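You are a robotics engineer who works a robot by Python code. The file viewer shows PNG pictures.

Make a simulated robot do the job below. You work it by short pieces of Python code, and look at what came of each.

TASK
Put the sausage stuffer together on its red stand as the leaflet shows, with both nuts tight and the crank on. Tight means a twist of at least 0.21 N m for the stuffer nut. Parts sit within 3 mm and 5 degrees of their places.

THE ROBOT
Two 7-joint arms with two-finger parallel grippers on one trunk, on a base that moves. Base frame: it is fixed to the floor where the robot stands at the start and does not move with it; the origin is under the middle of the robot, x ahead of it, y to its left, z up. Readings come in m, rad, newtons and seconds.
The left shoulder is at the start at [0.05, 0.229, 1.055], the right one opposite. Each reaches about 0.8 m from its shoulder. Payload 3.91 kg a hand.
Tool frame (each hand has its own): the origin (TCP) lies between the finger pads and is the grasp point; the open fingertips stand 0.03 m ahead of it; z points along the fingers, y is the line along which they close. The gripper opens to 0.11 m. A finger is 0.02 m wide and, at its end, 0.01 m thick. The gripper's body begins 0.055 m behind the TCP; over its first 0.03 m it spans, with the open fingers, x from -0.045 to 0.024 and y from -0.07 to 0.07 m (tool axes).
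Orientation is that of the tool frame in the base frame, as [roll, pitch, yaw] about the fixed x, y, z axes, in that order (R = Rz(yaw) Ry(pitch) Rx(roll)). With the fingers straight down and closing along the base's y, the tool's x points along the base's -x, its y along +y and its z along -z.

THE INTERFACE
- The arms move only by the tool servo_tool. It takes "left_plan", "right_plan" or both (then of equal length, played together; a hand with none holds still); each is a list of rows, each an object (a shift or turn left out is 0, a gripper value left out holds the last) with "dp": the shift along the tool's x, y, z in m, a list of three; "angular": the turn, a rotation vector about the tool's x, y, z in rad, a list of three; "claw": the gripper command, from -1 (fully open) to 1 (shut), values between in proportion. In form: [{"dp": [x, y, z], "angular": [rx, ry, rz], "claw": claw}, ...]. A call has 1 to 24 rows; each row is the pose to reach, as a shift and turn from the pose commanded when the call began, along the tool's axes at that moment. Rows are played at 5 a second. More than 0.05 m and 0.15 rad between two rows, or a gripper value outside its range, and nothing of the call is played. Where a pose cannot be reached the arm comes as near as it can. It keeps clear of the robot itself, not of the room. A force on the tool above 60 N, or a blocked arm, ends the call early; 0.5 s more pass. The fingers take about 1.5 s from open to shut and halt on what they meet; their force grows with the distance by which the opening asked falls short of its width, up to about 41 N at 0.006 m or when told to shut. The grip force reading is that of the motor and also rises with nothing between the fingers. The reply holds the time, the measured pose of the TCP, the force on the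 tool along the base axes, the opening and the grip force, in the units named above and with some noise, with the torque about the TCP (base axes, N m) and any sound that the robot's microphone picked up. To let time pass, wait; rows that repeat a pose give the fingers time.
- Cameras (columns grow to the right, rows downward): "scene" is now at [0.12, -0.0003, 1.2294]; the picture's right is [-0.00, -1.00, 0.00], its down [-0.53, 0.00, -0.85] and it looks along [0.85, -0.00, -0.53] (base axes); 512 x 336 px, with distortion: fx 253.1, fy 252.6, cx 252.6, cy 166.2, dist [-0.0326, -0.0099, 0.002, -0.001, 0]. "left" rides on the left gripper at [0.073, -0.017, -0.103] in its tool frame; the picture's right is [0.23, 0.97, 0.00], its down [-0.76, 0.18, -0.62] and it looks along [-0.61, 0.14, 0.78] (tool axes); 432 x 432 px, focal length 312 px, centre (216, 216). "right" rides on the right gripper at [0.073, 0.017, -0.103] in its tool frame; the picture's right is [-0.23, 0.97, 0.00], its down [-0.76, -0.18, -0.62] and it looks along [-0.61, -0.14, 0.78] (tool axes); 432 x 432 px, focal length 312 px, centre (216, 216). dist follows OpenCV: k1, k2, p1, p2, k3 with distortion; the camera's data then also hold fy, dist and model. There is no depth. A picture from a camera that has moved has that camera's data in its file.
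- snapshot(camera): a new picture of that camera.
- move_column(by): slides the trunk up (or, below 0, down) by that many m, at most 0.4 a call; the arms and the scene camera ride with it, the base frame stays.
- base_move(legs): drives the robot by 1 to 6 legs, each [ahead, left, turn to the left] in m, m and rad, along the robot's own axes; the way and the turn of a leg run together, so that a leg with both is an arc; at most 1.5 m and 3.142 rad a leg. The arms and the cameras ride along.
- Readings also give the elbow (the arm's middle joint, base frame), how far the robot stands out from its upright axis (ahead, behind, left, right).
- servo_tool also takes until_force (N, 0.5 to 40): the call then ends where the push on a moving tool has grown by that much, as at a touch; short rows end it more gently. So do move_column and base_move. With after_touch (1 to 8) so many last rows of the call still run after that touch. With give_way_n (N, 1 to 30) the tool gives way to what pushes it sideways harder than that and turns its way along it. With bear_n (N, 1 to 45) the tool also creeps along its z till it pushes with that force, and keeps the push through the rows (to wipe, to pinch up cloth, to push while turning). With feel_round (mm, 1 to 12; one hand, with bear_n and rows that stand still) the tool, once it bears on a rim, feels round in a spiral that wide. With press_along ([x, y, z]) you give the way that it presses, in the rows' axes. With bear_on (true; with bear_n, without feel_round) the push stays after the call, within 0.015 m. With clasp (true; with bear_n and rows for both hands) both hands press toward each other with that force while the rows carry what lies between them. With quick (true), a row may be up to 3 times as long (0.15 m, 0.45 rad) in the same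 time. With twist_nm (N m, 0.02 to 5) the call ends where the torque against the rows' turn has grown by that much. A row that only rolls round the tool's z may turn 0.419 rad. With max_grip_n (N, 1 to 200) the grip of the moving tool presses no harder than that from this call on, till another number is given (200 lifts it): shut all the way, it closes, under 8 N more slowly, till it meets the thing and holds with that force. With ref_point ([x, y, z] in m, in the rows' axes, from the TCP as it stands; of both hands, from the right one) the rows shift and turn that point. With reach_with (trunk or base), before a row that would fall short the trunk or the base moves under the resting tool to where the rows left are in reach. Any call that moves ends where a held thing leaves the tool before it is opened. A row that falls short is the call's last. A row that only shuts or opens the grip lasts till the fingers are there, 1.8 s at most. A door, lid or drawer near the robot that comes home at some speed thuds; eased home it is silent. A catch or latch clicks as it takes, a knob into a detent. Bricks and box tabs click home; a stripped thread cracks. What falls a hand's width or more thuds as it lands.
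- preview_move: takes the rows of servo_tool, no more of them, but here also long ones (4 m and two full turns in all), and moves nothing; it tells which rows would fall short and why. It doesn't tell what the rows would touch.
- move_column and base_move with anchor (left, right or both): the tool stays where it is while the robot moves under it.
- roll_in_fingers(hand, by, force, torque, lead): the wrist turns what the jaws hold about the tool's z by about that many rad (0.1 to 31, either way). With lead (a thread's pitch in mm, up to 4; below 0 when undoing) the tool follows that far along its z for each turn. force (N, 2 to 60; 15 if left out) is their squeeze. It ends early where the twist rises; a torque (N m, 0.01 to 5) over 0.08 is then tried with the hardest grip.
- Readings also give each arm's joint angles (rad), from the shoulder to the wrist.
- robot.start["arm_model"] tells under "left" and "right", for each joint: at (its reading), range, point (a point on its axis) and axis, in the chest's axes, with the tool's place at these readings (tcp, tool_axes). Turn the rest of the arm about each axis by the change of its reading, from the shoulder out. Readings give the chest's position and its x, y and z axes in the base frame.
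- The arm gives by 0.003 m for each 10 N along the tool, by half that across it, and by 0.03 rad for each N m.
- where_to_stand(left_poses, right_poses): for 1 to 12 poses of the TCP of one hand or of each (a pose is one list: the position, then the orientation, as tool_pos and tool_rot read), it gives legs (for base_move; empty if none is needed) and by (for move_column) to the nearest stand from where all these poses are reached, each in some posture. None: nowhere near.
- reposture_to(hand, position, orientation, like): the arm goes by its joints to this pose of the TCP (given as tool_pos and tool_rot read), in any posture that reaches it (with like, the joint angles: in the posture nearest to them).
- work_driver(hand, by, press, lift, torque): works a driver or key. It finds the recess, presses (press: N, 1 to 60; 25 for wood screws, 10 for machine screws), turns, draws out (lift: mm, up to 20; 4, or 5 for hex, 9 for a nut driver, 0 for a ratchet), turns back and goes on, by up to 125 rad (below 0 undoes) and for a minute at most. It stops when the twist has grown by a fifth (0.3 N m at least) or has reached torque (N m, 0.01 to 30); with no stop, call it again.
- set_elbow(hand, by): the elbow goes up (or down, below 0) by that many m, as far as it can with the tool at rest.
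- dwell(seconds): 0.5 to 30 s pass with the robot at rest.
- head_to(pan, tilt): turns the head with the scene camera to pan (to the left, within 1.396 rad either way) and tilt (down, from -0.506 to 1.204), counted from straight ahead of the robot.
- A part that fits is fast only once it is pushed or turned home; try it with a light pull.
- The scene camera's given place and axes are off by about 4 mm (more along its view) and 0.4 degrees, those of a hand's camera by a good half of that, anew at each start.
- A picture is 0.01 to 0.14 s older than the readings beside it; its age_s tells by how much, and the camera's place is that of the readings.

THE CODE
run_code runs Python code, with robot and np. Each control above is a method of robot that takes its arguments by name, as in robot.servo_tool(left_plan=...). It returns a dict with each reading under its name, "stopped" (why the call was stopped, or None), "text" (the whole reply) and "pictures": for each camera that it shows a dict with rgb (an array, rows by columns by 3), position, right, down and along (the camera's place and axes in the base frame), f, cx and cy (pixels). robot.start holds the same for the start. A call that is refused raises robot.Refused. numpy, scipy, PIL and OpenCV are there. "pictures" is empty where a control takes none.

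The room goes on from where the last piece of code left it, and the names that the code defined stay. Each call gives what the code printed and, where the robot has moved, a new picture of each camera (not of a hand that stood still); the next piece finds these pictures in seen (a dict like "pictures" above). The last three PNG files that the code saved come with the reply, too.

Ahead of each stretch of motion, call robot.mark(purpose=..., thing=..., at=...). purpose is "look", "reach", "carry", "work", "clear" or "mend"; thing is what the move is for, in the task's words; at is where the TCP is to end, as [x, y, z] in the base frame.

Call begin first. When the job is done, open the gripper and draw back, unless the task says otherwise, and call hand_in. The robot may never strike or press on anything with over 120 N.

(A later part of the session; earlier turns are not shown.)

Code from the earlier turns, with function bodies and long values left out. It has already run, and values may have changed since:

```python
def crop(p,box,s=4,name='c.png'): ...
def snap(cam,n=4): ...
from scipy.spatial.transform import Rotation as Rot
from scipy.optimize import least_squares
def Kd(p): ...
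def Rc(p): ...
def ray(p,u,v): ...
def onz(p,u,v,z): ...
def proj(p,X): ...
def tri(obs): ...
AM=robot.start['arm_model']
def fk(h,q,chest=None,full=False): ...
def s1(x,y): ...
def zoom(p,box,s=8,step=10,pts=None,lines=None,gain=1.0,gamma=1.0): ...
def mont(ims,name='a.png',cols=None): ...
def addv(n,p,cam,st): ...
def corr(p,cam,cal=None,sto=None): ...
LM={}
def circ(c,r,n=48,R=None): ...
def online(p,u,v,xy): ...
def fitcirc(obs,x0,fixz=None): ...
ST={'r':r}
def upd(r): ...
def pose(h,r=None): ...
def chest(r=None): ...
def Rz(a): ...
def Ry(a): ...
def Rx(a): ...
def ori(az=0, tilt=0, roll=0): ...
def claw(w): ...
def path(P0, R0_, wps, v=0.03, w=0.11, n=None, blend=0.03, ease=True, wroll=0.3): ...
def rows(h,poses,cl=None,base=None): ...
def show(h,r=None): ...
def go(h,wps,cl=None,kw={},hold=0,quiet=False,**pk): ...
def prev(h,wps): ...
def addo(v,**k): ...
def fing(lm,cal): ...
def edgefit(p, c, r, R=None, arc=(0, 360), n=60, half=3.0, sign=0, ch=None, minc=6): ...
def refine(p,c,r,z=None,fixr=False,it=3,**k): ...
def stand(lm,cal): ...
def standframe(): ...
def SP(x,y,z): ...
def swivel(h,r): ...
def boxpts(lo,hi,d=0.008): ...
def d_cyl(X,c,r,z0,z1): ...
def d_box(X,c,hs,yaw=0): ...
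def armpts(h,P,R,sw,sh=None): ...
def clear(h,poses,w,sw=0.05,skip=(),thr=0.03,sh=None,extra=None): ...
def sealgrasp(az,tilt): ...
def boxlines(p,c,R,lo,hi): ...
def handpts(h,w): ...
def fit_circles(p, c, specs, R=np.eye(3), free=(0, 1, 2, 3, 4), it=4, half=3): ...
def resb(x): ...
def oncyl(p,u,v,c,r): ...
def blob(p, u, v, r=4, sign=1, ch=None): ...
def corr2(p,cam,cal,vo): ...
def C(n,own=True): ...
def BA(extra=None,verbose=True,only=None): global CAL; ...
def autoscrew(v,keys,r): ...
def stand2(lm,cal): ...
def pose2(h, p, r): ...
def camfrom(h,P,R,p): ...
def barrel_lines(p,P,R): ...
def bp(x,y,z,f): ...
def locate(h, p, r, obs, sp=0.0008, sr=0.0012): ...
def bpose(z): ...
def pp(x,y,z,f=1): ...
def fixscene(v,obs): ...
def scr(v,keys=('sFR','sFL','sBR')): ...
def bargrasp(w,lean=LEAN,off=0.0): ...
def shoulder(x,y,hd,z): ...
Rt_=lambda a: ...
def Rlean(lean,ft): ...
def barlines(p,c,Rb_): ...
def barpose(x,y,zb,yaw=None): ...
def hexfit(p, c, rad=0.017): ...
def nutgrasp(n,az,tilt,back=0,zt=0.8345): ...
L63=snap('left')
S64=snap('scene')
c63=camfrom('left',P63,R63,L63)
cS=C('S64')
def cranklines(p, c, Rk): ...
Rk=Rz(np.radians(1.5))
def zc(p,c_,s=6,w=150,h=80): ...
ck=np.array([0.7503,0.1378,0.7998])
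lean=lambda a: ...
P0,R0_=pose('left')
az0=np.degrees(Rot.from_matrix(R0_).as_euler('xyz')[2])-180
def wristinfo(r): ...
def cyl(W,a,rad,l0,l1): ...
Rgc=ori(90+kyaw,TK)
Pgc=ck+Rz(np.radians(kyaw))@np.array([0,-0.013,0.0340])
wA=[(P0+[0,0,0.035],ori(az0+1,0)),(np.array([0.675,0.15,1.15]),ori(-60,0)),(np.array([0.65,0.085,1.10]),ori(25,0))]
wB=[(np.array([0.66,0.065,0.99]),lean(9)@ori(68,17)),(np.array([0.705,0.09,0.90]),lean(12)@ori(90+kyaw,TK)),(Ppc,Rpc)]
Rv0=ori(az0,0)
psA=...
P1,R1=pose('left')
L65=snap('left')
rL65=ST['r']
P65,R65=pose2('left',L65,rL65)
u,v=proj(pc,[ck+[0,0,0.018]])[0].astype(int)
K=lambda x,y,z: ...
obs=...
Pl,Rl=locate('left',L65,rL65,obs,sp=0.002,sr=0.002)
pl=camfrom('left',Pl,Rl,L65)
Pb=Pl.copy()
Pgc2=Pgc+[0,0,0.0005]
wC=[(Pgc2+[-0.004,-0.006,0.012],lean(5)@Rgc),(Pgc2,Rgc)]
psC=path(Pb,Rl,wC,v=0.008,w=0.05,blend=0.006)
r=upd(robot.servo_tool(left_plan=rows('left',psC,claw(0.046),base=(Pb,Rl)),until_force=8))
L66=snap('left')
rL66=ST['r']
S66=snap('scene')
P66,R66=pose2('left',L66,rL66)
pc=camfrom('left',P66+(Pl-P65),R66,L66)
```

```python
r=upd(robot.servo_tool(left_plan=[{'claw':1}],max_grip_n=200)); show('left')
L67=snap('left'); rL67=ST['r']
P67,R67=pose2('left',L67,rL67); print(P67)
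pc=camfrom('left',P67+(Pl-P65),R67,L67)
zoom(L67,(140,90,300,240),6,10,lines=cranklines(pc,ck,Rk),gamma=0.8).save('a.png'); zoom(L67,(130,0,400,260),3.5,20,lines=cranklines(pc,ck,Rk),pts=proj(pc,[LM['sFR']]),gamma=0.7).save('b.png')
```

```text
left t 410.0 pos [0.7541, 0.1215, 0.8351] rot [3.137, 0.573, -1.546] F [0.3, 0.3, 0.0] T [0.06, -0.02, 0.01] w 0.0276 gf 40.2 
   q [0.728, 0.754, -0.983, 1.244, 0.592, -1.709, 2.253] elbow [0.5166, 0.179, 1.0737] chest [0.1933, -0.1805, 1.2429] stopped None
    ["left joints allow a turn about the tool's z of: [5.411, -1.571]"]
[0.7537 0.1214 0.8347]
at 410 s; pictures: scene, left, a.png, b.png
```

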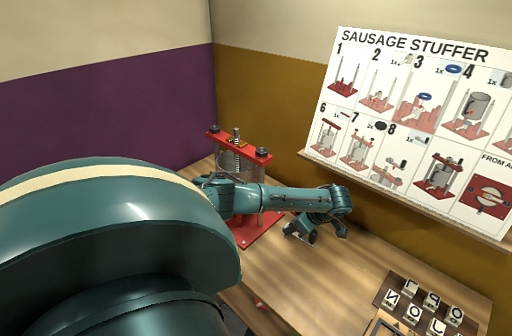

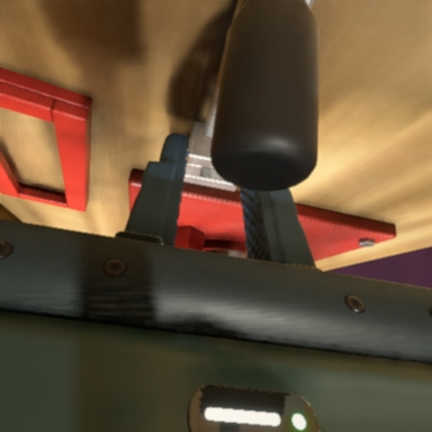

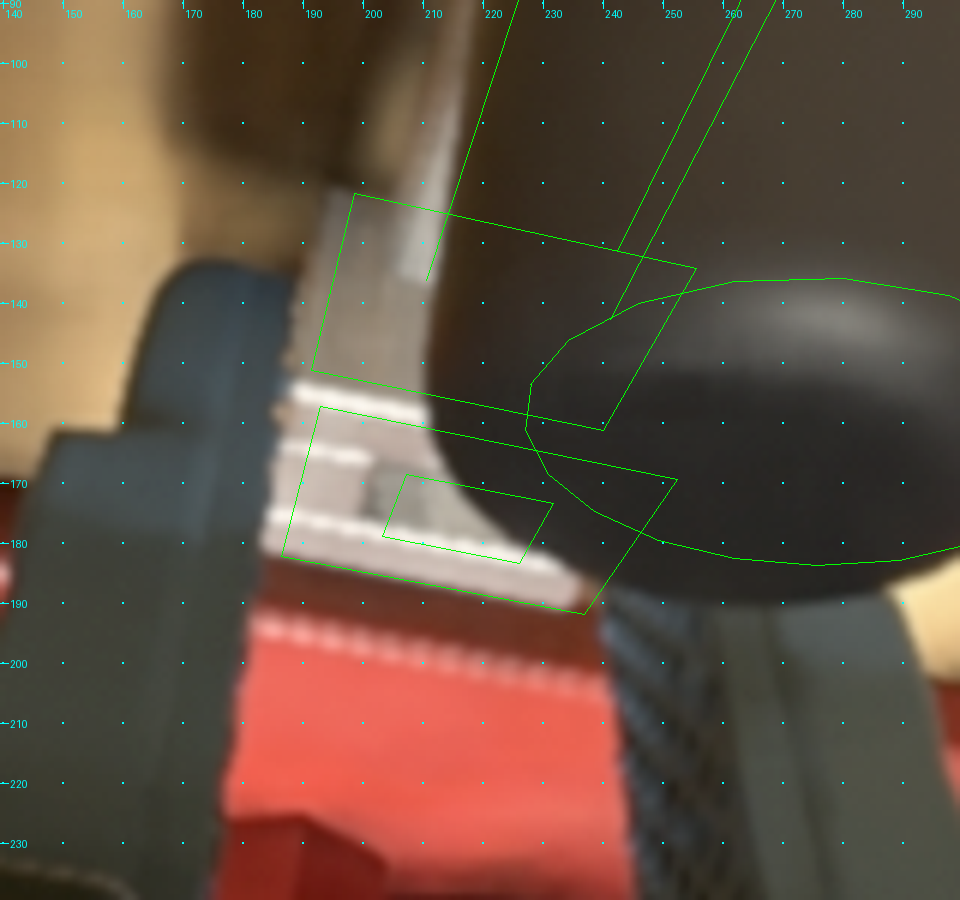

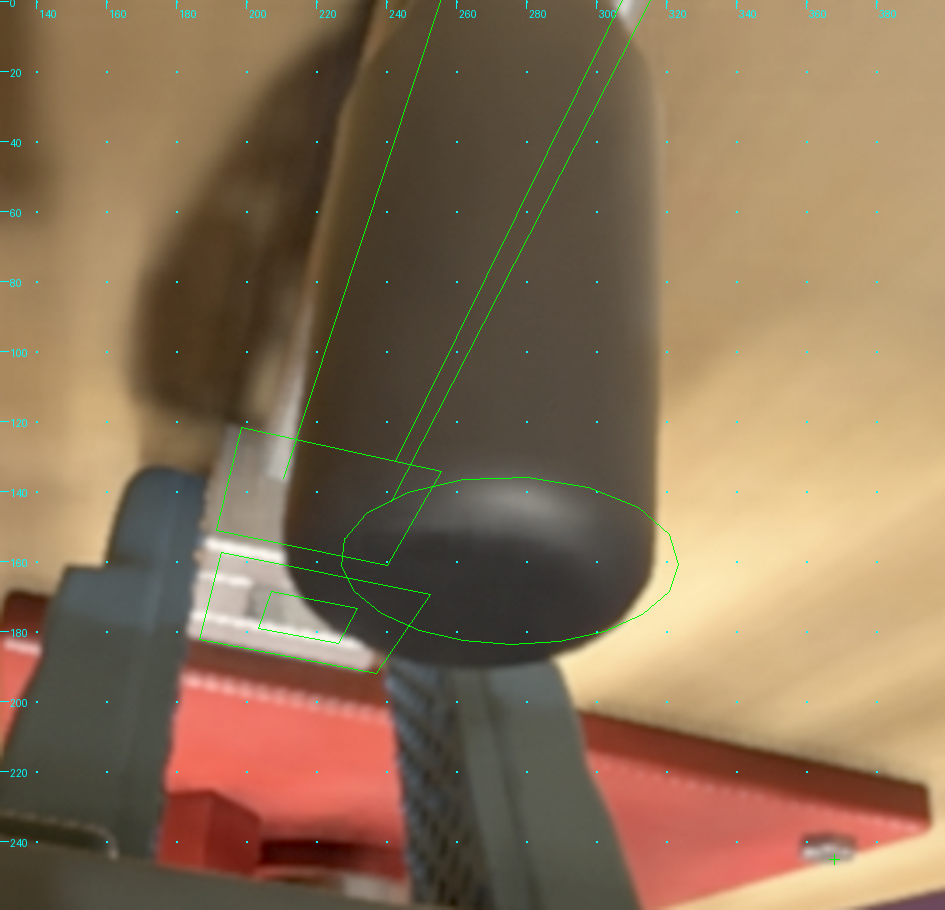

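```python
pc=camfrom('left',P67,R67,L67)
def fithub(pc,obs,x0,prior):
    def res(x):
        Rk_=Rz(x[3]); c=x[:3]
        return np.r_[(proj(pc,[c+Rk_@np.array(o) for o,_ in obs])-np.array([u for _,u in obs])).ravel()/0.6,(x[2]-x0[2])/prior,(x[3]-x0[3])/0.01]
    s=least_squares(res,x0,x_scale=1e-3); print(np.round(s.fun,1)); return s.x
a=0.0135
obs=[((a,-a,0.018),(187.8,153.7)),((a,a,0.018),(182.8,181.7)),((-a,a,0.018),(234,191.2)),((a,-a,0),(194.5,120.7)),((0.0055,-0.0055,0.018),(202,166.5)),((0.0055,0.0055,0.018),(199.3,177.5))]
x=fithub(pc,obs,np.r_[ck-(Pl-P65),np.radians(1.5)],0.001); print(x[:3],np.degrees(x[3]))
hb_t=R67.T@(x[:3]-P67); Rk_t=R67.T@Rz(x[3]); print(hb_t)
heldk=np.vstack([boxpts([-a,-a,0],[a,a,.018],.007),boxpts([-.008,-.088,0],[.008,-a,.006],.007),boxpts([-.01,-.088,0],[.01,-.068,.054],.007)])@Rk_t.T+hb_t
rodtop=np.array([0.7025,0.299,1.109])
Rins=Rz(np.radians(-0.5)-x[3])@R67
Phk=rodtop+[-0.013,0,0.020]-Rins@hb_t; print(Phk)
wps=[(P67+[-0.010,0,0.010],R67),(P67+[-0.06,-0.012,0.04],R67),(np.array([0.635,0.10,1.0]),R67),(np.array([0.63,0.15,1.15]),Rins),(Phk+[-0.02,-0.03,0.012],Rins),(Phk,Rins)]
prev('left',wps+[(rodtop+[0,0,-0.02]-Rins@hb_t,Rins)])
ps=path(P67,R67,wps,v=0.028,blend=0.02,n=24); print(len(ps),max(np.linalg.norm(ps[i+1][0]-ps[i][0]) for i in range(23)))
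for sw in (-0.5,0.1): clear('left',ps,0.028,sw=sw,thr=0.04,extra=heldk,skip=('crank','hub'))
print(np.round([p_[0]-P67 for p_ in ps[:4]],4))
```

```text
[-0.1  2.5 -1.1 -1.2 -0.6 -0.8 -1.4 -1.6  2.2  1.2  1.  -0.2 -0.7  0.4]
[0.754  0.1343 0.799 ] 1.7149366624859328
[ 0.0085 -0.0007  0.037 ]
[0.6887 0.2861 1.1647]
every row is in reach
24 0.02384588285635947
max reach 0.514 {('held', 'table'): (0.003, 0), ('fingers', 'table'): (0.007, 0), ('wrist', 'shelf'): (0.008, 0), ('held', 'rod'): (0.019, 23), ('fingers', 'rod'): (0.023, 23), ('fore', 'shelf'): (0.026, 0)}
max reach 0.514 {('held', 'table'): (0.003, 0), ('fingers', 'table'): (0.007, 0), ('wrist', 'shelf'): (0.008, 0), ('held', 'rod'): (0.019, 23), ('fingers', 'rod'): (0.023, 23), ('fore', 'shelf'): (0.026, 0)}
[[-0.0042 -0.      0.0042]
 [-0.0184 -0.0023  0.0145]
 [-0.0382 -0.0068  0.0269]
 [-0.0563 -0.011   0.0408]]
at 410 s; pictures: scene
```

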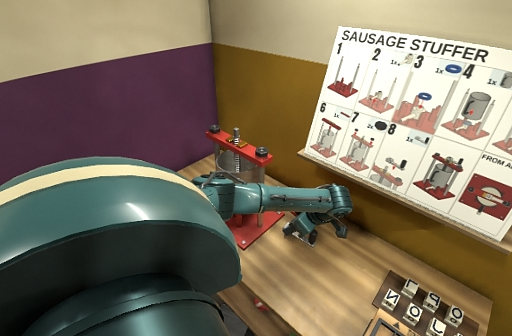

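```python
Pfin=rodtop+[0,0,-0.0194]-Rins@hb_t
robot.mark(purpose='carry',thing='crank, onto the rod',at=[float(v) for v in Pfin])
r=upd(robot.servo_tool(left_plan=rows('left',ps,1,base=(P67,R67)))); show('left')
L68=snap('left'); rL68=ST['r']; S68=snap('scene')
P68,R68=pose2('left',L68,rL68); pc=camfrom('left',P68,R68,L68); print(P68,Rot.from_matrix(R68@Rins.T).as_rotvec())
def rodlines(p,c=rodtop,yaw=0.007,s=0.00525):
    sq=lambda z:[c+Rz(yaw)@np.array(o) for o in [[s,s,z],[s,-s,z],[-s,-s,z],[-s,s,z],[s,s,z]]]
    return [proj(p,sq(0)),proj(p,sq(-0.0194))]
zoom(L68,(130,50,290,210),6,10,lines=rodlines(pc)+cranklines(pc,P68+R68@hb_t,R68@Rk_t)[:3],gamma=0.8).save('a.png'); zoom(S68,(200,90,290,170),11,5,gamma=0.7).save('b.png')
```

```text
left t 414.5 pos [0.6533, 0.2153, 1.1666] rot [3.135, 0.575, -1.593] F [-0.1, 1.4, -0.2] T [0.04, -0.01, -0.02] w 0.0276 gf 40.9 
   q [2.704, 1.368, -2.548, 1.972, 1.347, -2.012, 2.208] elbow [0.4244, 0.3061, 1.3035] chest [0.1937, -0.1806, 1.2439] stopped None
    ['left hand out of reach, approached as far as the arm can: row 20 (row 20: joint 3, 6 at its end (1 is at the shoulder); short by 0.012 m and 0.0 rad)', "left joints allow a turn about the tool's z of: [5.061, -0.698]"]
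[0.6532 0.2156 1.1663] [ 0.0017  0.0021 -0.006 ]
at 414 s; pictures: scene, left, a.png, b.png
```

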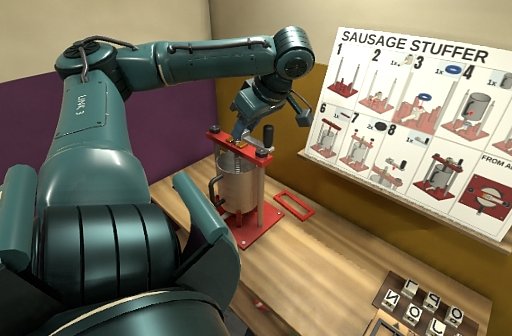

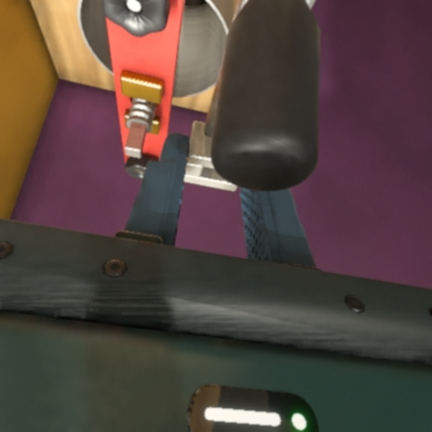

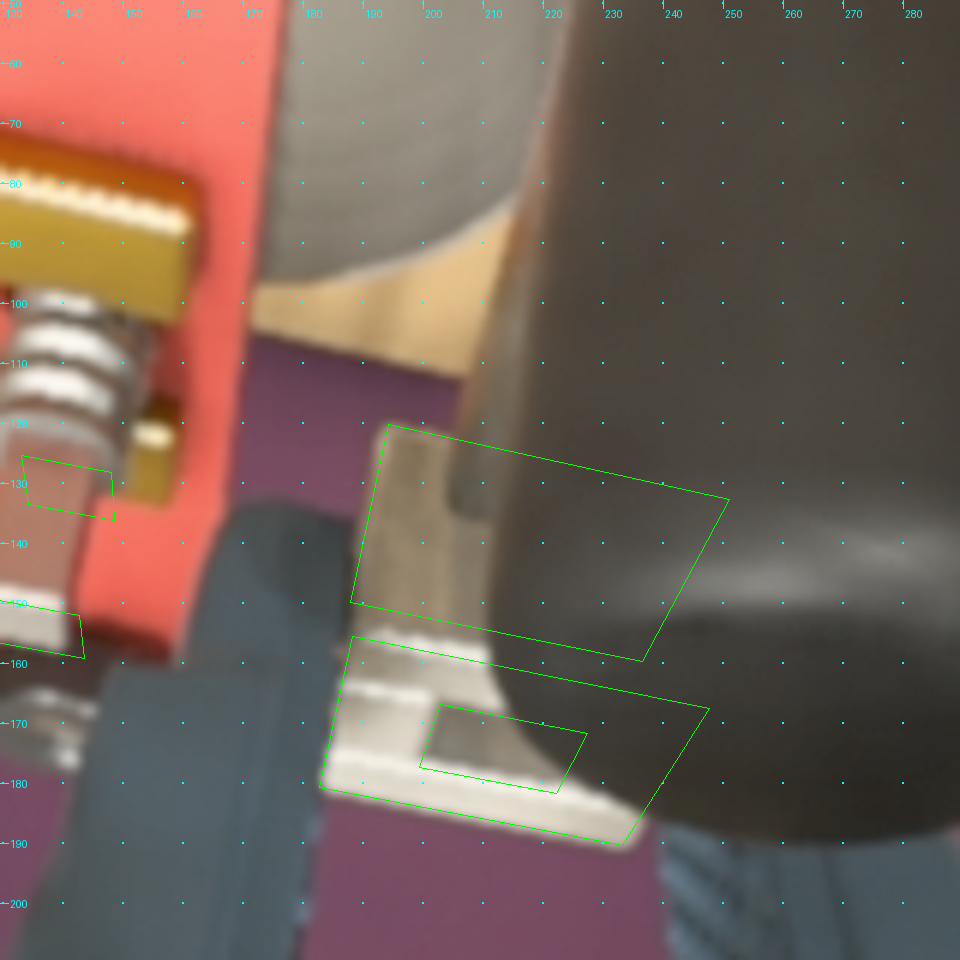

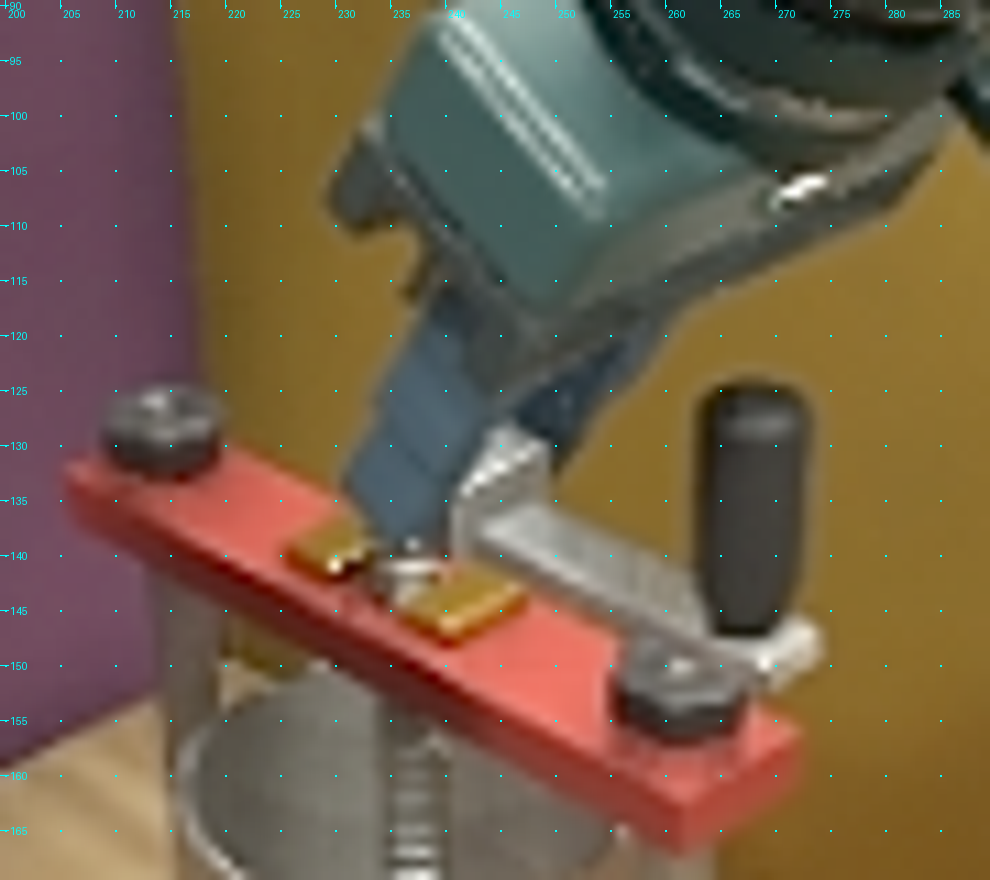

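```python
print(ST['r']['trunk travel left (down, up)'])
rng=np.array(AM['left']['range'])
def ikm(P,R,q0,dz=0,dxy=(0,0)):
    c,A=chest(); ch=(c+[dxy[0],dxy[1],dz],A)
    from scipy.optimize import minimize
    def con(x):
        P_,R_=fk('left',x[:7],ch); return np.r_[(P_-P)*10,Rot.from_matrix(R_@R.T).as_rotvec()]
    s=minimize(lambda x:-x[7],np.r_[q0,0],constraints=[{'type':'eq','fun':con},{'type':'ineq','fun':lambda x:np.r_[x[:7]-rng[:,0]-x[7],rng[:,1]-x[:7]-x[7]]}],method='SLSQP',options={'maxiter':200})
    return np.round(s.x,2)
q68=np.array(ST['r']['left_joint angles'])
for dz in (0,0.035):
    for nm,Pq in [('here',P68),('hover',Phk),('low hover',Pfin+[0,0,0.029]),('final',Pfin)]:
        print(dz,nm,ikm(Pq,Rins,q68,dz))
prev('left',[(Phk+[0,0,-0.006],Rins),(Pfin+[0,0,0.026],Rins),(Pfin,Rins)])
zoom(L68,(90,0,200,190),5,10,lines=rodlines(pc),pts=proj(pc,[LM['studL'],LM['studR']]),gamma=0.8).save('a.png')
```

```text
[-0.462, 0.041]
0 here [ 2.72  1.37 -2.57  1.97  1.35 -2.01  2.21 -0.  ]
0 hover [ 2.65  1.43 -2.5   1.74  1.18 -1.94  1.94  0.06]
0 low hover [ 2.55  1.4  -2.45  1.69  1.19 -1.89  1.95  0.12]
0 final [ 2.44  1.43 -2.4   1.71  1.16 -1.84  1.98  0.16]
0.035 here [ 2.59  1.41 -2.52  2.    1.29 -1.96  2.25  0.05]
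0.035 hover [ 2.52  1.47 -2.45  1.76  1.14 -1.89  1.98  0.12]
0.035 low hover [ 2.41  1.43 -2.39  1.71  1.16 -1.83  1.99  0.18]
0.035 final [ 2.28  1.44 -2.33  1.72  1.14 -1.77  2.02  0.23]
every row is in reach
at 414 s; pictures: scene, a.png
```

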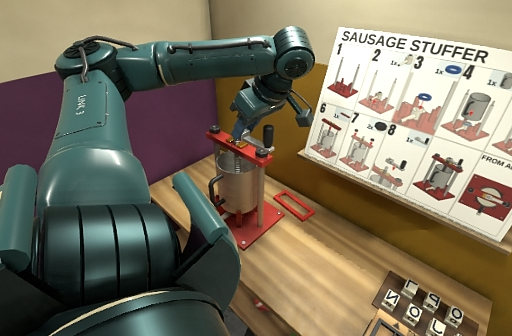

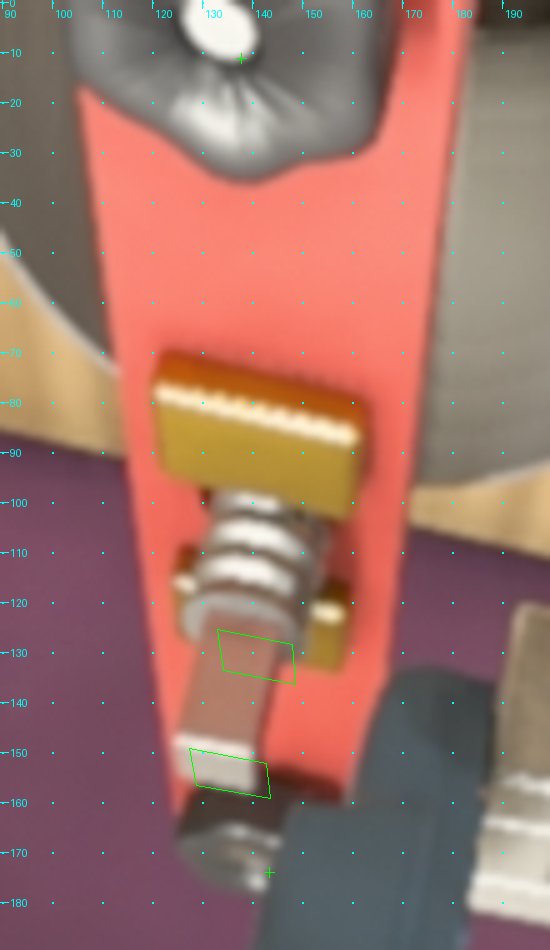

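```python
print([np.round(ps[i][0]-P68,4) for i in (18,19,20)])
Pl8,Rl8=locate('left',L68,rL68,[('studR',(133.5,5)),('studL',(141,175))],sp=0.002,sr=0.0015); c68=camfrom('left',Pl8,Rl8,L68)
print(Pl8-P68)
zoom(S64,(225,120,250,150),24,5,gamma=0.8,lines=rodlines(cS),pts=proj(cS,[LM['studL']])).save('a.png')
cor=np.array([onz(c68,u,v,1.109) for u,v in [(124.5,146.5),(139.8,149),(140.5,157.7),(125.5,155.5)]]); print(cor,cor.mean(0))
zoom(L68,(110,110,160,170),16,5,lines=rodlines(c68),gamma=0.9).save('b.png')
zoom(L63,(0,60,70,150),10,10,lines=rodlines(c63),gamma=0.9).save('c.png')
```

```text
[array([-0.0036, -0.0119, -0.0028]), array([0.0044, 0.0099, 0.0026]), array([0.0127, 0.0315, 0.0072])]
locate [-0.0012  0.0047 -0.0026 -0.0009  0.0002  0.0004] [-0.1  0.3  0.3 -0.7]
[-0.0012  0.0047 -0.0026]
[[0.7072 0.2905 1.109 ]
 [0.6971 0.29   1.109 ]
 [0.6973 0.3021 1.109 ]
 [0.7077 0.303  1.109 ]] [0.7023 0.2964 1.109 ]
at 414 s; pictures: a.png, b.png, c.png
```

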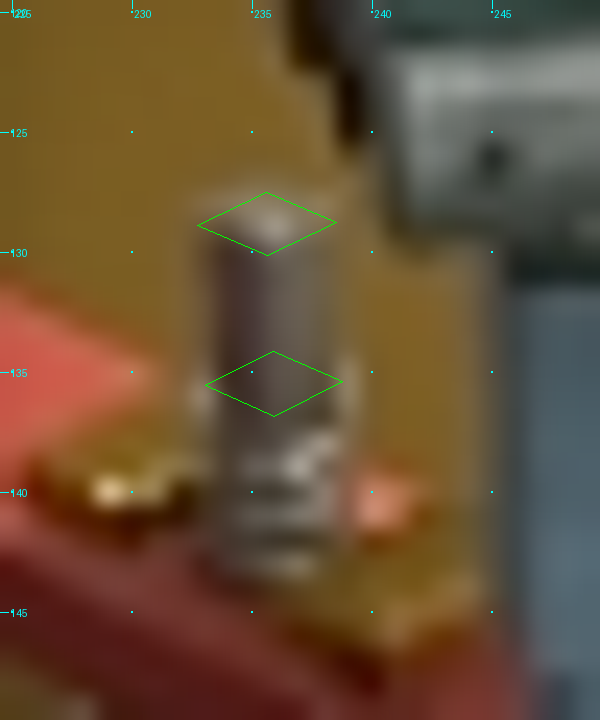

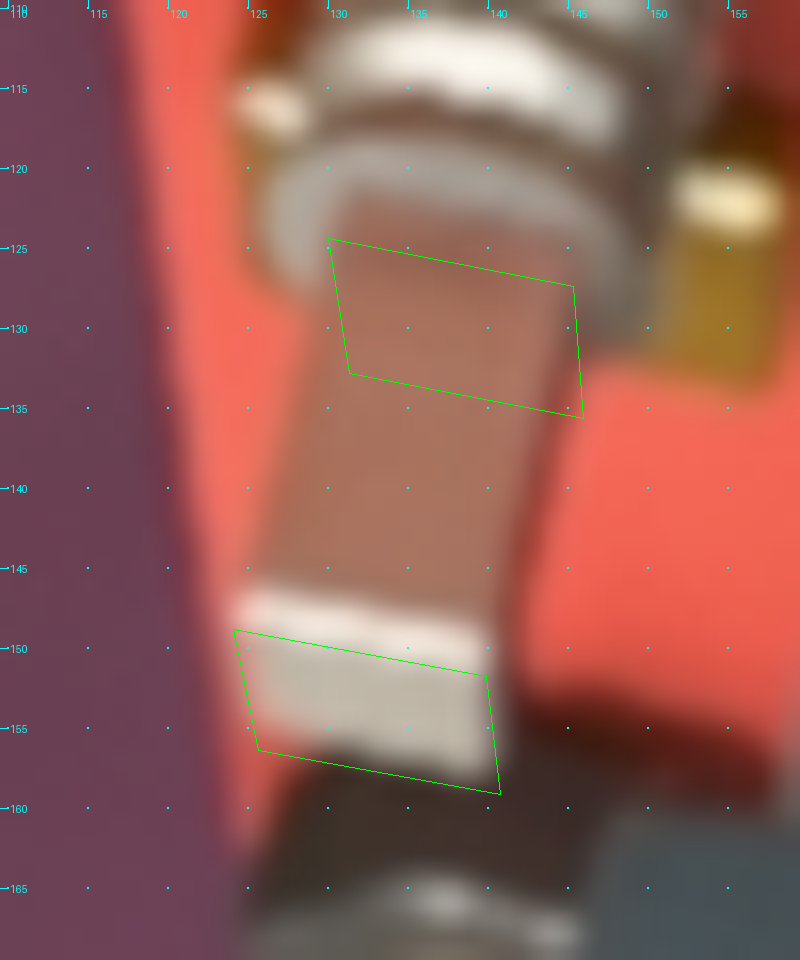

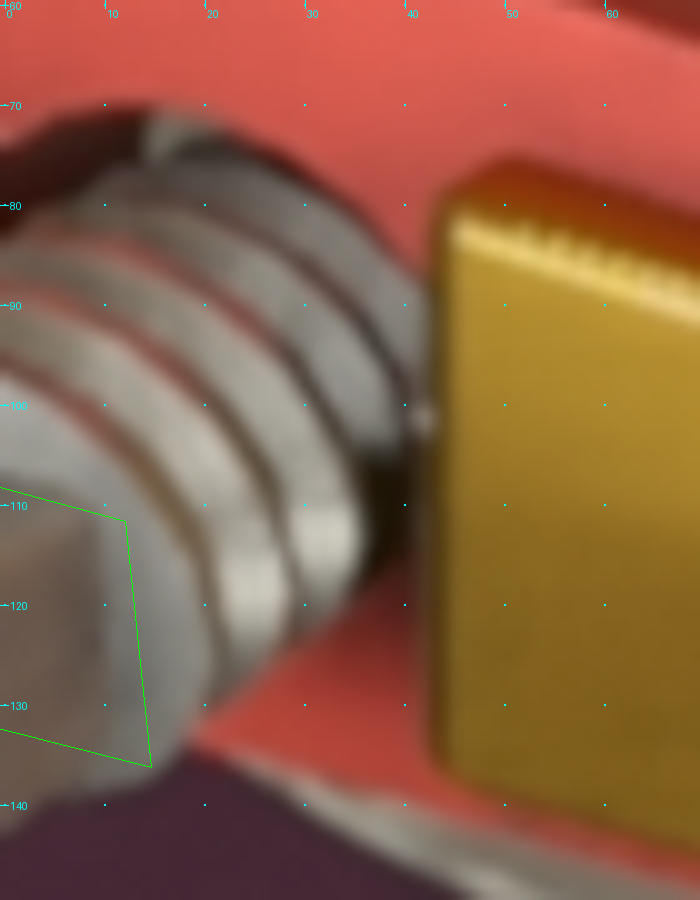

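```python
rodtop=np.array([0.7023,0.299,1.108])
Phk=rodtop+[-0.014,0,0.0145]-Rins@hb_t
ps2=path(Pl8,Rl8,[(Phk,Rins)],v=0.016); print(len(ps2),Phk-Pl8)
clear('left',ps2,0.028,sw=0.4,thr=0.03,extra=heldk,skip=('crank','hub'))
r=upd(robot.servo_tool(left_plan=rows('left',ps2,1,base=(Pl8,Rl8)))); show('left')
L69=snap('left'); rL69=ST['r']; S69=snap('scene')
P69,R69=pose2('left',L69,rL69); print(P69-P68,Rot.from_matrix(R69@Rins.T).as_rotvec())
pc=camfrom('left',P69+(Pl8-P68),R69,L69)
zoom(L69,(140,50,260,200),7,10,lines=rodlines(pc,rodtop)+cranklines(pc,P69+(Pl8-P68)+R69@hb_t,R69@Rk_t)[:3],gamma=0.8).save('a.png'); zoom(S69,(200,90,290,170),11,5,gamma=0.7).save('b.png')
```

```text
7 [ 0.0356  0.0659 -0.0056]
max reach 0.422 {('held', 'rod'): (0.012, 6), ('fingers', 'rod'): (0.016, 6)}
left t 416.3 pos [0.6908, 0.2815, 1.1605] rot [3.141, 0.579, -1.577] F [0.3, -0.6, -1.0] T [0.0, -0.01, 0.02] w 0.0276 gf 40.6 
   q [2.419, 1.445, -2.255, 1.742, 1.152, -1.972, 1.95] elbow [0.425, 0.3103, 1.2762] chest [0.1938, -0.1804, 1.2434] stopped None
    ["left joints allow a turn about the tool's z of: [4.887, -1.047]"]
[ 0.0373  0.0656 -0.0058] [ 0.0061 -0.0023  0.0054]
at 416 s; pictures: scene, left, a.png, b.png
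```

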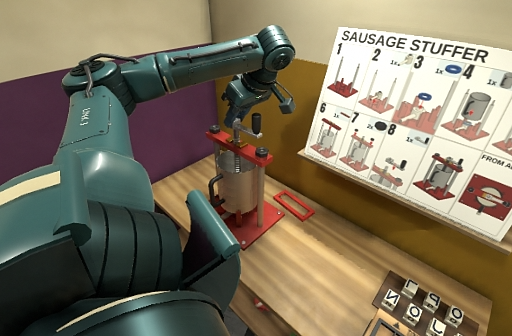

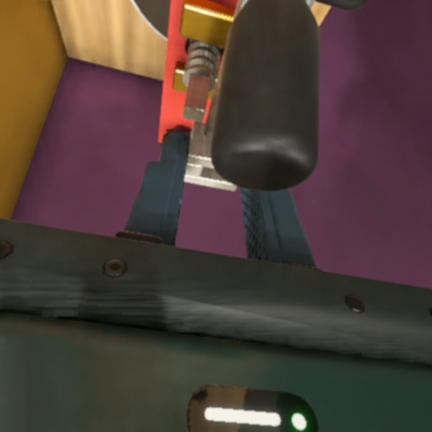

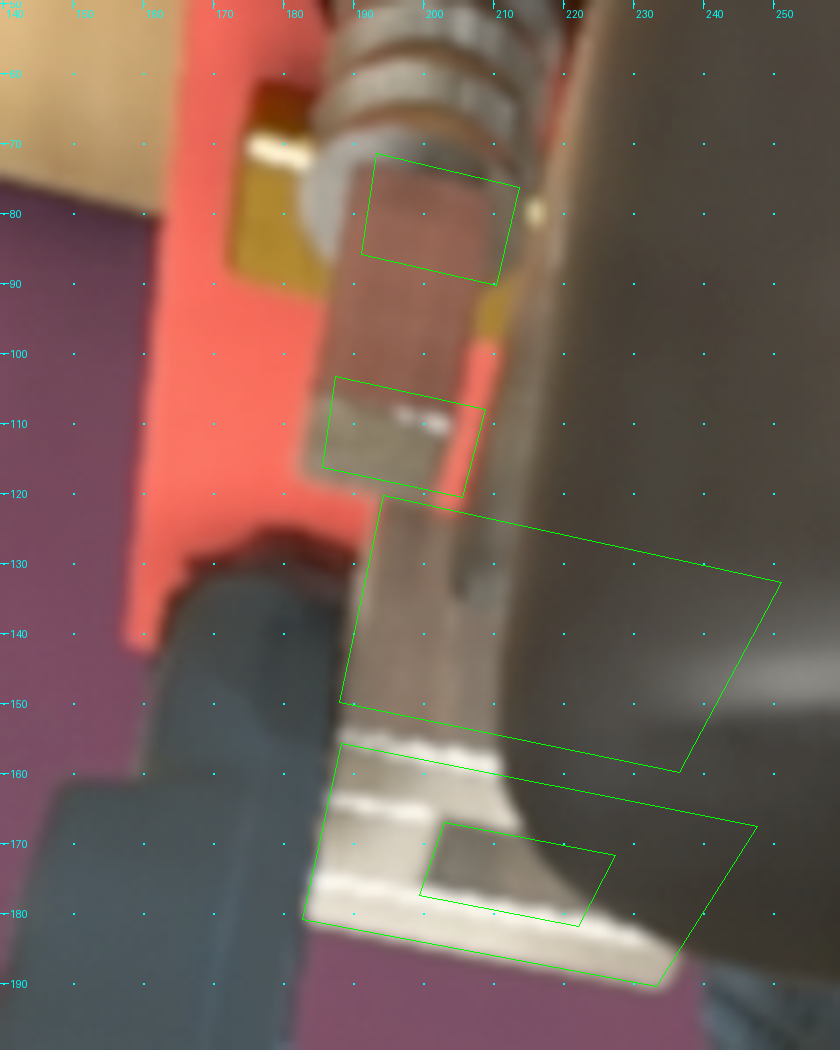

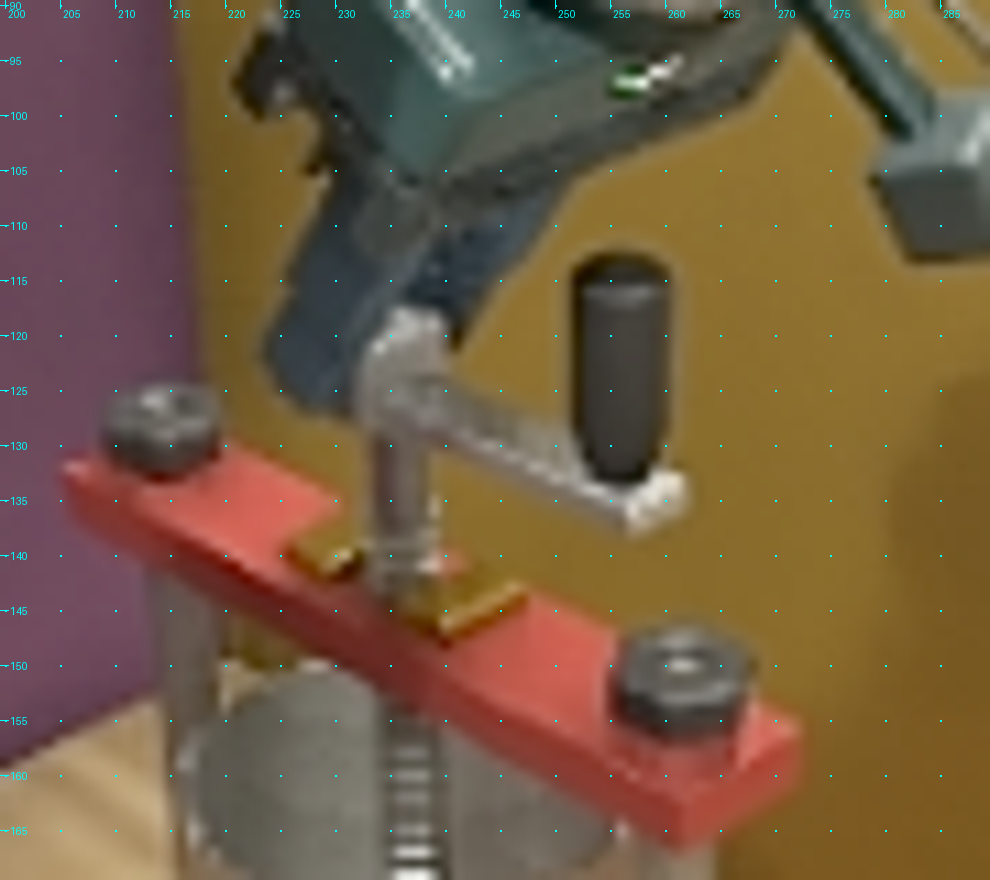

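```python
def cranklines(p,c,Rk):
    a=0.0135;h=0.018;b=0.0075;t=0.006;Lk=0.078;L=0.0875;s=0.0055
    sq=lambda a,z:[[a,a,z],[a,-a,z],[-a,-a,z],[-a,a,z],[a,a,z]]
    ls=[sq(a,h),sq(a,0),sq(s,h),[[b,-a,t],[b,-L,t],[-b,-L,t],[-b,-a,t]],[[-b,-a,0],[-b,-L,0],[b,-L,0]],[[0.0095*np.cos(x),-Lk+0.0095*np.sin(x),0.053] for x in np.linspace(0,6.29,20)]]
    return [proj(p,np.array(l)@Rk.T+c) for l in ls]
Pl9,Rl9=locate('left',L69,rL69,[(rodtop,(193,113.8))],sp=0.002,sr=0.0005); print(Pl9-P69,Pl8-P68)
pc0=camfrom('left',P69,R69,L69)
for zt in (-0.0026,-0.001,0.0005):
    X=onz(pc0,193,113.8,1.108-zt); print(zt,X-(P69+R69@hb_t))
cor=np.array([onz(pc0,u,v,1.110) for u,v in [(184.3,106),(204.5,110),(201.5,121.5),(181.7,117.7)]]); print(np.round(cor-cor.mean(0),4))
print('crank yaw',np.degrees(Rot.from_matrix(R69@Rk_t).as_euler('xyz')))
addv('S69',S69,'scene',3); cS9=C('S69')
S69b=snap('scene',8)
X=onz(pc0,193,113.8,1.108+0.0020); hubw=rodtop-(X-(P69+R69@hb_t))
Z1=zoom(S69b,(222,108,268,142),20,5,lines=cranklines(cS9,hubw,R69@Rk_t),pts=proj(cS9,[LM['studL'],LM['studR']]),gamma=0.8)
Z2=zoom(S64,(278,218,324,252),20,5,lines=cranklines(cS,ck,Rk),gamma=0.8)
Z1.save('a.png'); Z2.save('b.png'); zoom(S69b,(205,118,275,160),14,5,lines=rodlines(cS9,rodtop),pts=proj(cS9,[LM['studL'],LM['studR']]),gamma=0.8).save('c.png')
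```

```text
locate [-0.0029 -0.0003 -0.0003 -0.      0.      0.    ] [0.1 0. ]
[-0.0029 -0.0003 -0.0003] [-0.0012  0.0047 -0.0026]
-0.0026 [ 0.014   0.0019 -0.0143]
-0.001 [ 0.014   0.0042 -0.0159]
0.0005 [ 0.014   0.0062 -0.0174]
[[ 0.0049 -0.0047  0.    ]
 [-0.0052 -0.0051  0.    ]
 [-0.0051  0.0047  0.    ]
 [ 0.0054  0.0052  0.    ]]
crank yaw [ 0.35   -0.1295 -0.1891]
at 416 s; pictures: a.png, b.png, c.png
```

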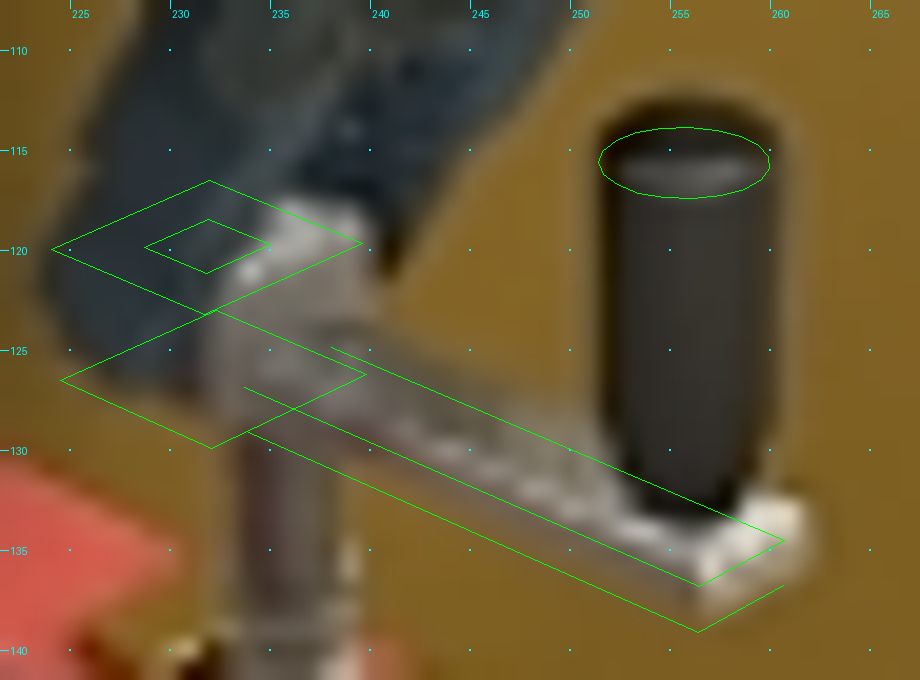

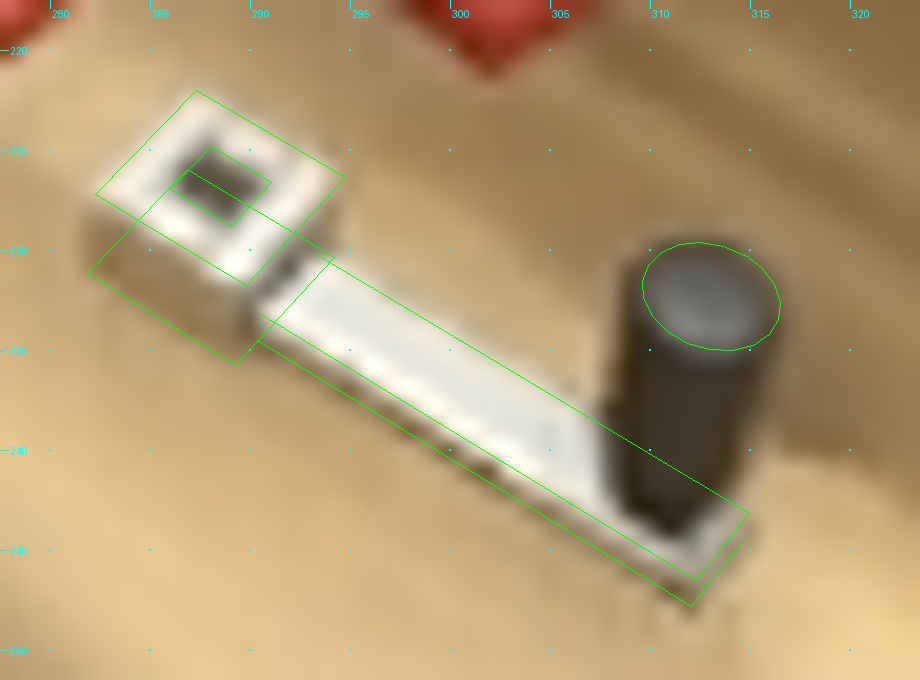

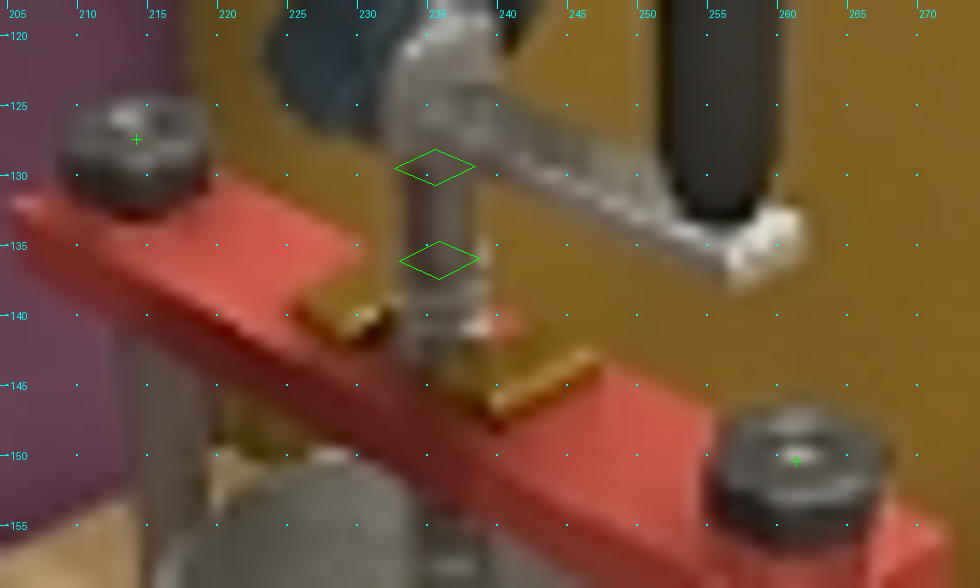

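```python
hub9=P69+R69@hb_t
Rn_=Rz(np.radians(0.2))@Rk_t.T
hubT=hub9+[0.014,0.004,-0.0115]
Pn=hubT-Rn_@hb_t
ps2=path(P69,R69,[(Pn+[0,0,0.004],Rn_),(Pn,Rn_)],v=0.006,blend=0.004); print(len(ps2))
r=upd(robot.servo_tool(left_plan=rows('left',ps2,1,base=(P69,R69)))); show('left')
L70=snap('left'); rL70=ST['r']; S70=snap('scene',8)
P70,R70=pose2('left',L70,rL70); print(P70+R70@hb_t-hubT,np.degrees(Rot.from_matrix(R70@Rk_t).as_euler('xyz')))
rod9=hub9+[0.014,0.004,-0.016]
pc=camfrom('left',P70,R70,L70)
zoom(L70,(160,50,260,200),7,10,lines=rodlines(pc,rod9,s=0.005),gamma=0.8).save('a.png')
zoom(S70,(222,112,272,148),20,5,lines=cranklines(cS9,rodtop+[0,0,0.0045],R70@Rk_t),gamma=0.8).save('b.png')
```

```text
5
left t 417.7 pos [0.7045, 0.2856, 1.15] rot [3.141, 0.567, -1.569] F [0.2, 0.3, -0.7] T [0.01, 0.01, 0.0] w 0.0276 gf 40.8 
   q [2.372, 1.412, -2.264, 1.677, 1.171, -1.908, 1.953] elbow [0.4315, 0.3072, 1.2818] chest [0.1939, -0.1803, 1.2434] stopped None
    ["left joints allow a turn about the tool's z of: [4.887, -1.047]"]
[ 0.0005 -0.0002  0.0005] [-0.3039 -0.1255  0.2915]
at 418 s; pictures: scene, left, a.png, b.png
```

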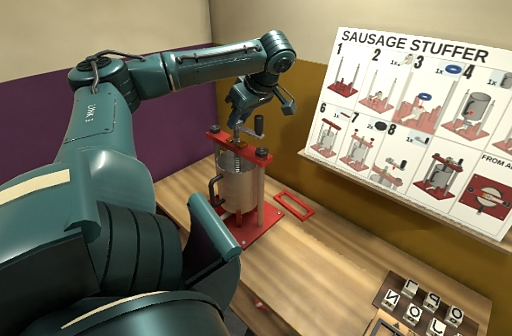

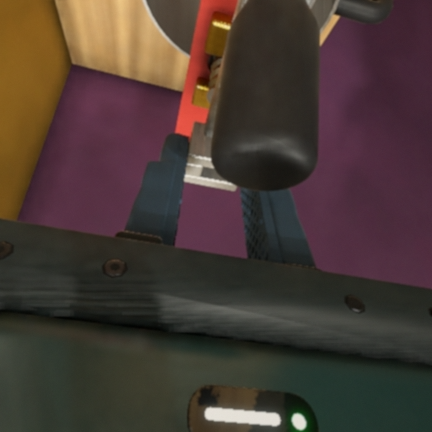

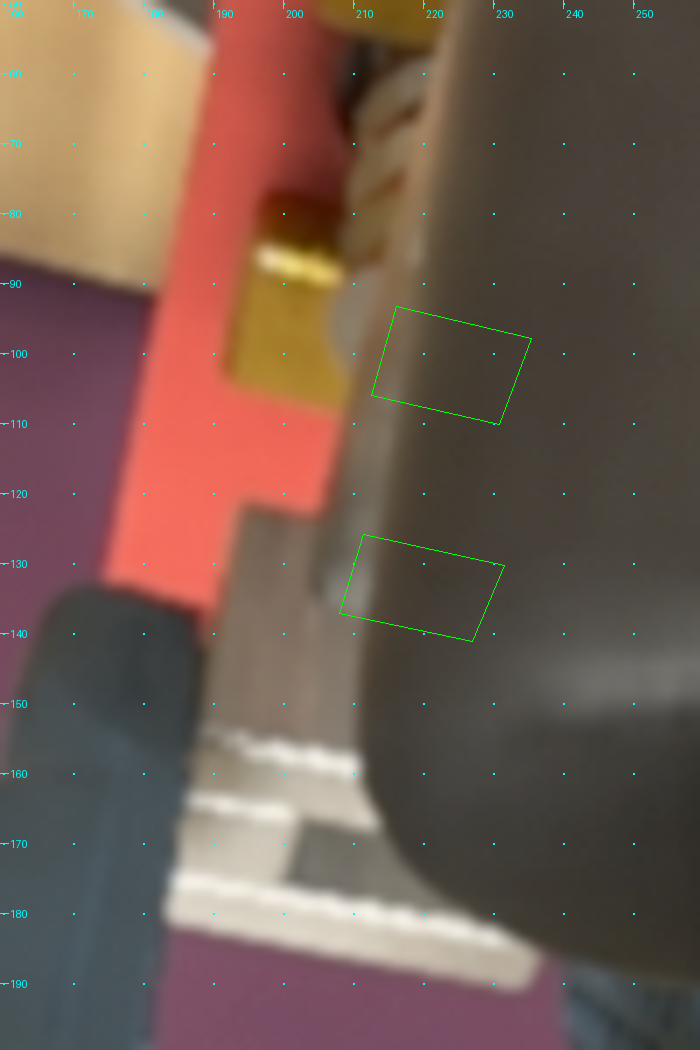

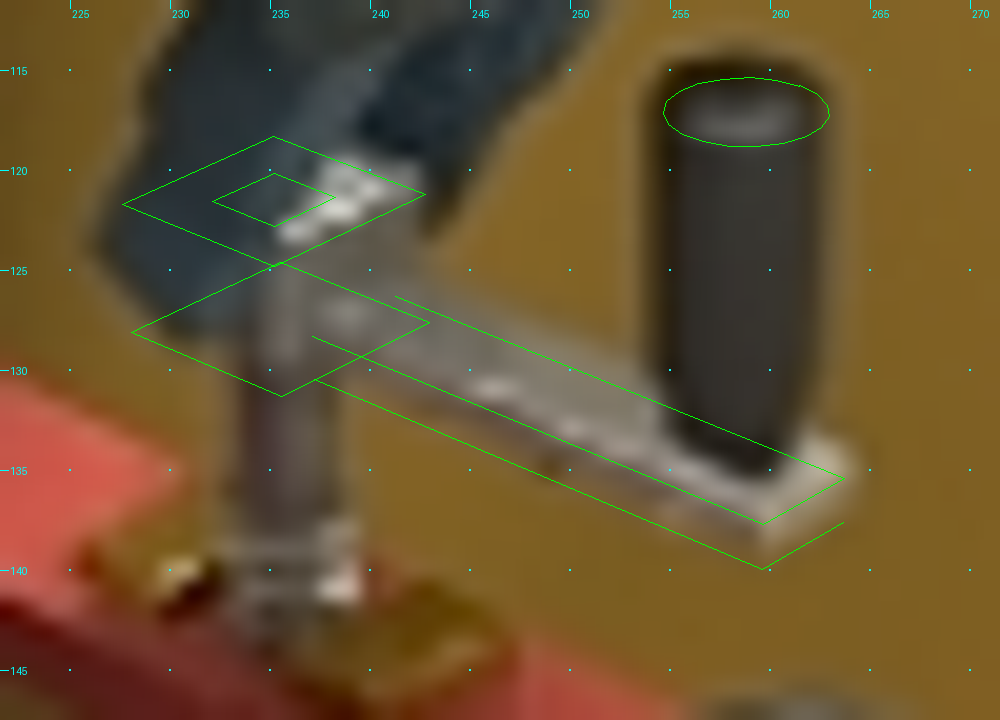

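```python
zb=rod9[2]-(1.108-1.0705)
for (a_,b_) in [((171.7,88.7),(191.3,103.5)),((174.8,70),(196,85.7))]:
    A_=onz(pc0,*a_,zb); B_=onz(pc,*b_,zb); print(np.round(B_-A_,4), np.round(rod9+(B_-A_)-(P70+R70@hb_t),4))
mont([zoom(L69,(160,55,200,100),12,5),zoom(L70,(180,70,220,115),12,5)],'a.png')
```

```text
[ 0.0004 -0.0013  0.    ] [-0.0001 -0.0011 -0.005 ]
[ 0.0006 -0.0009  0.    ] [ 0.0001 -0.0006 -0.005 ]
at 418 s; pictures: a.png
```

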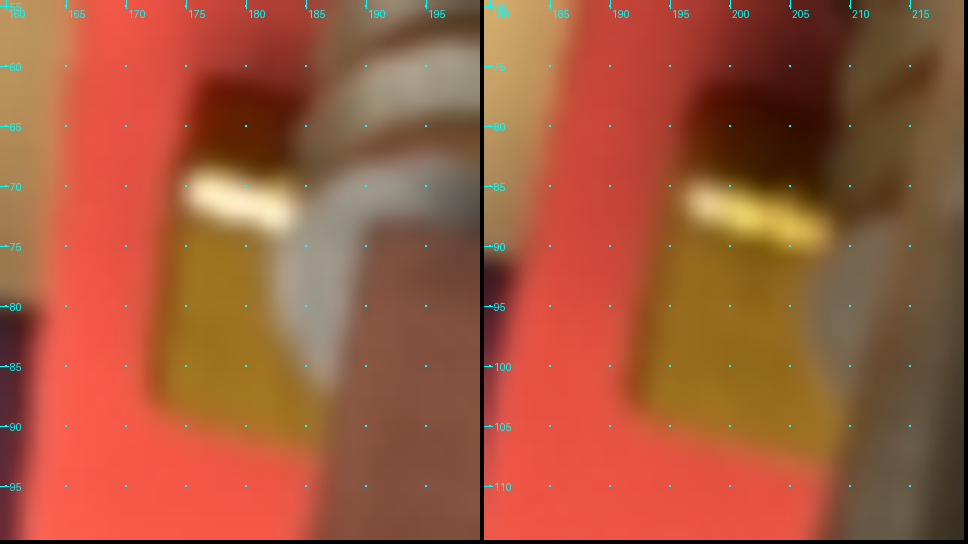

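```python
zs=[0.0015,0.003,0.0042,0.0054,0.0066,0.008,0.010,0.0125,0.015,0.018,0.0205,0.0225,0.024,0.0255,0.027,0.0285]
Rn2=Rz(np.radians(0.3))@Rot.from_euler('xyz',[-0.002,-0.002,0]).as_matrix()@Rk_t.T
ps2=[(P70+R70@hb_t+[0,-0.0007,-z]-R70@hb_t,R70) for z in zs]
r=upd(robot.servo_tool(left_plan=rows('left',ps2,1,base=(P70,R70)),until_force=4)); show('left')
L71=snap('left'); rL71=ST['r']; S71=snap('scene',8)
P71,R71=pose2('left',L71,rL71); print(P71-P70,np.degrees(Rot.from_matrix(R71@Rk_t).as_euler('xyz')))
zoom(L71,(160,50,260,200),7,10,gamma=0.8).save('a.png')
zoom(S71,(222,112,272,148),20,5,gamma=0.8).save('b.png')
```

```text
left t 421.6 pos [0.7045, 0.2837, 1.1233] rot [3.141, 0.569, -1.568] F [0.3, -0.4, -0.1] T [0.03, 0.01, 0.04] w 0.0276 gf 40.9 
   q [2.314, 1.424, -2.272, 1.696, 1.161, -1.855, 1.991] elbow [0.4313, 0.305, 1.2758] chest [0.1929, -0.1795, 1.2429] stopped stopped in row 16 (left hand): the force on the tool changed by as much as was asked; the commanded pose now lies on the row's line, as far along as the tool got
    ["left joints allow a turn about the tool's z of: [4.887, -0.873]", "stopped in row 16 (left hand): the force on the tool changed by as much as was asked; the commanded pose now lies on the row's line, as far along as the tool got"]
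[-0.0003 -0.0017 -0.0261] [-0.2385 -0.1866  0.2514]
at 422 s; pictures: scene, left, a.png, b.png
```

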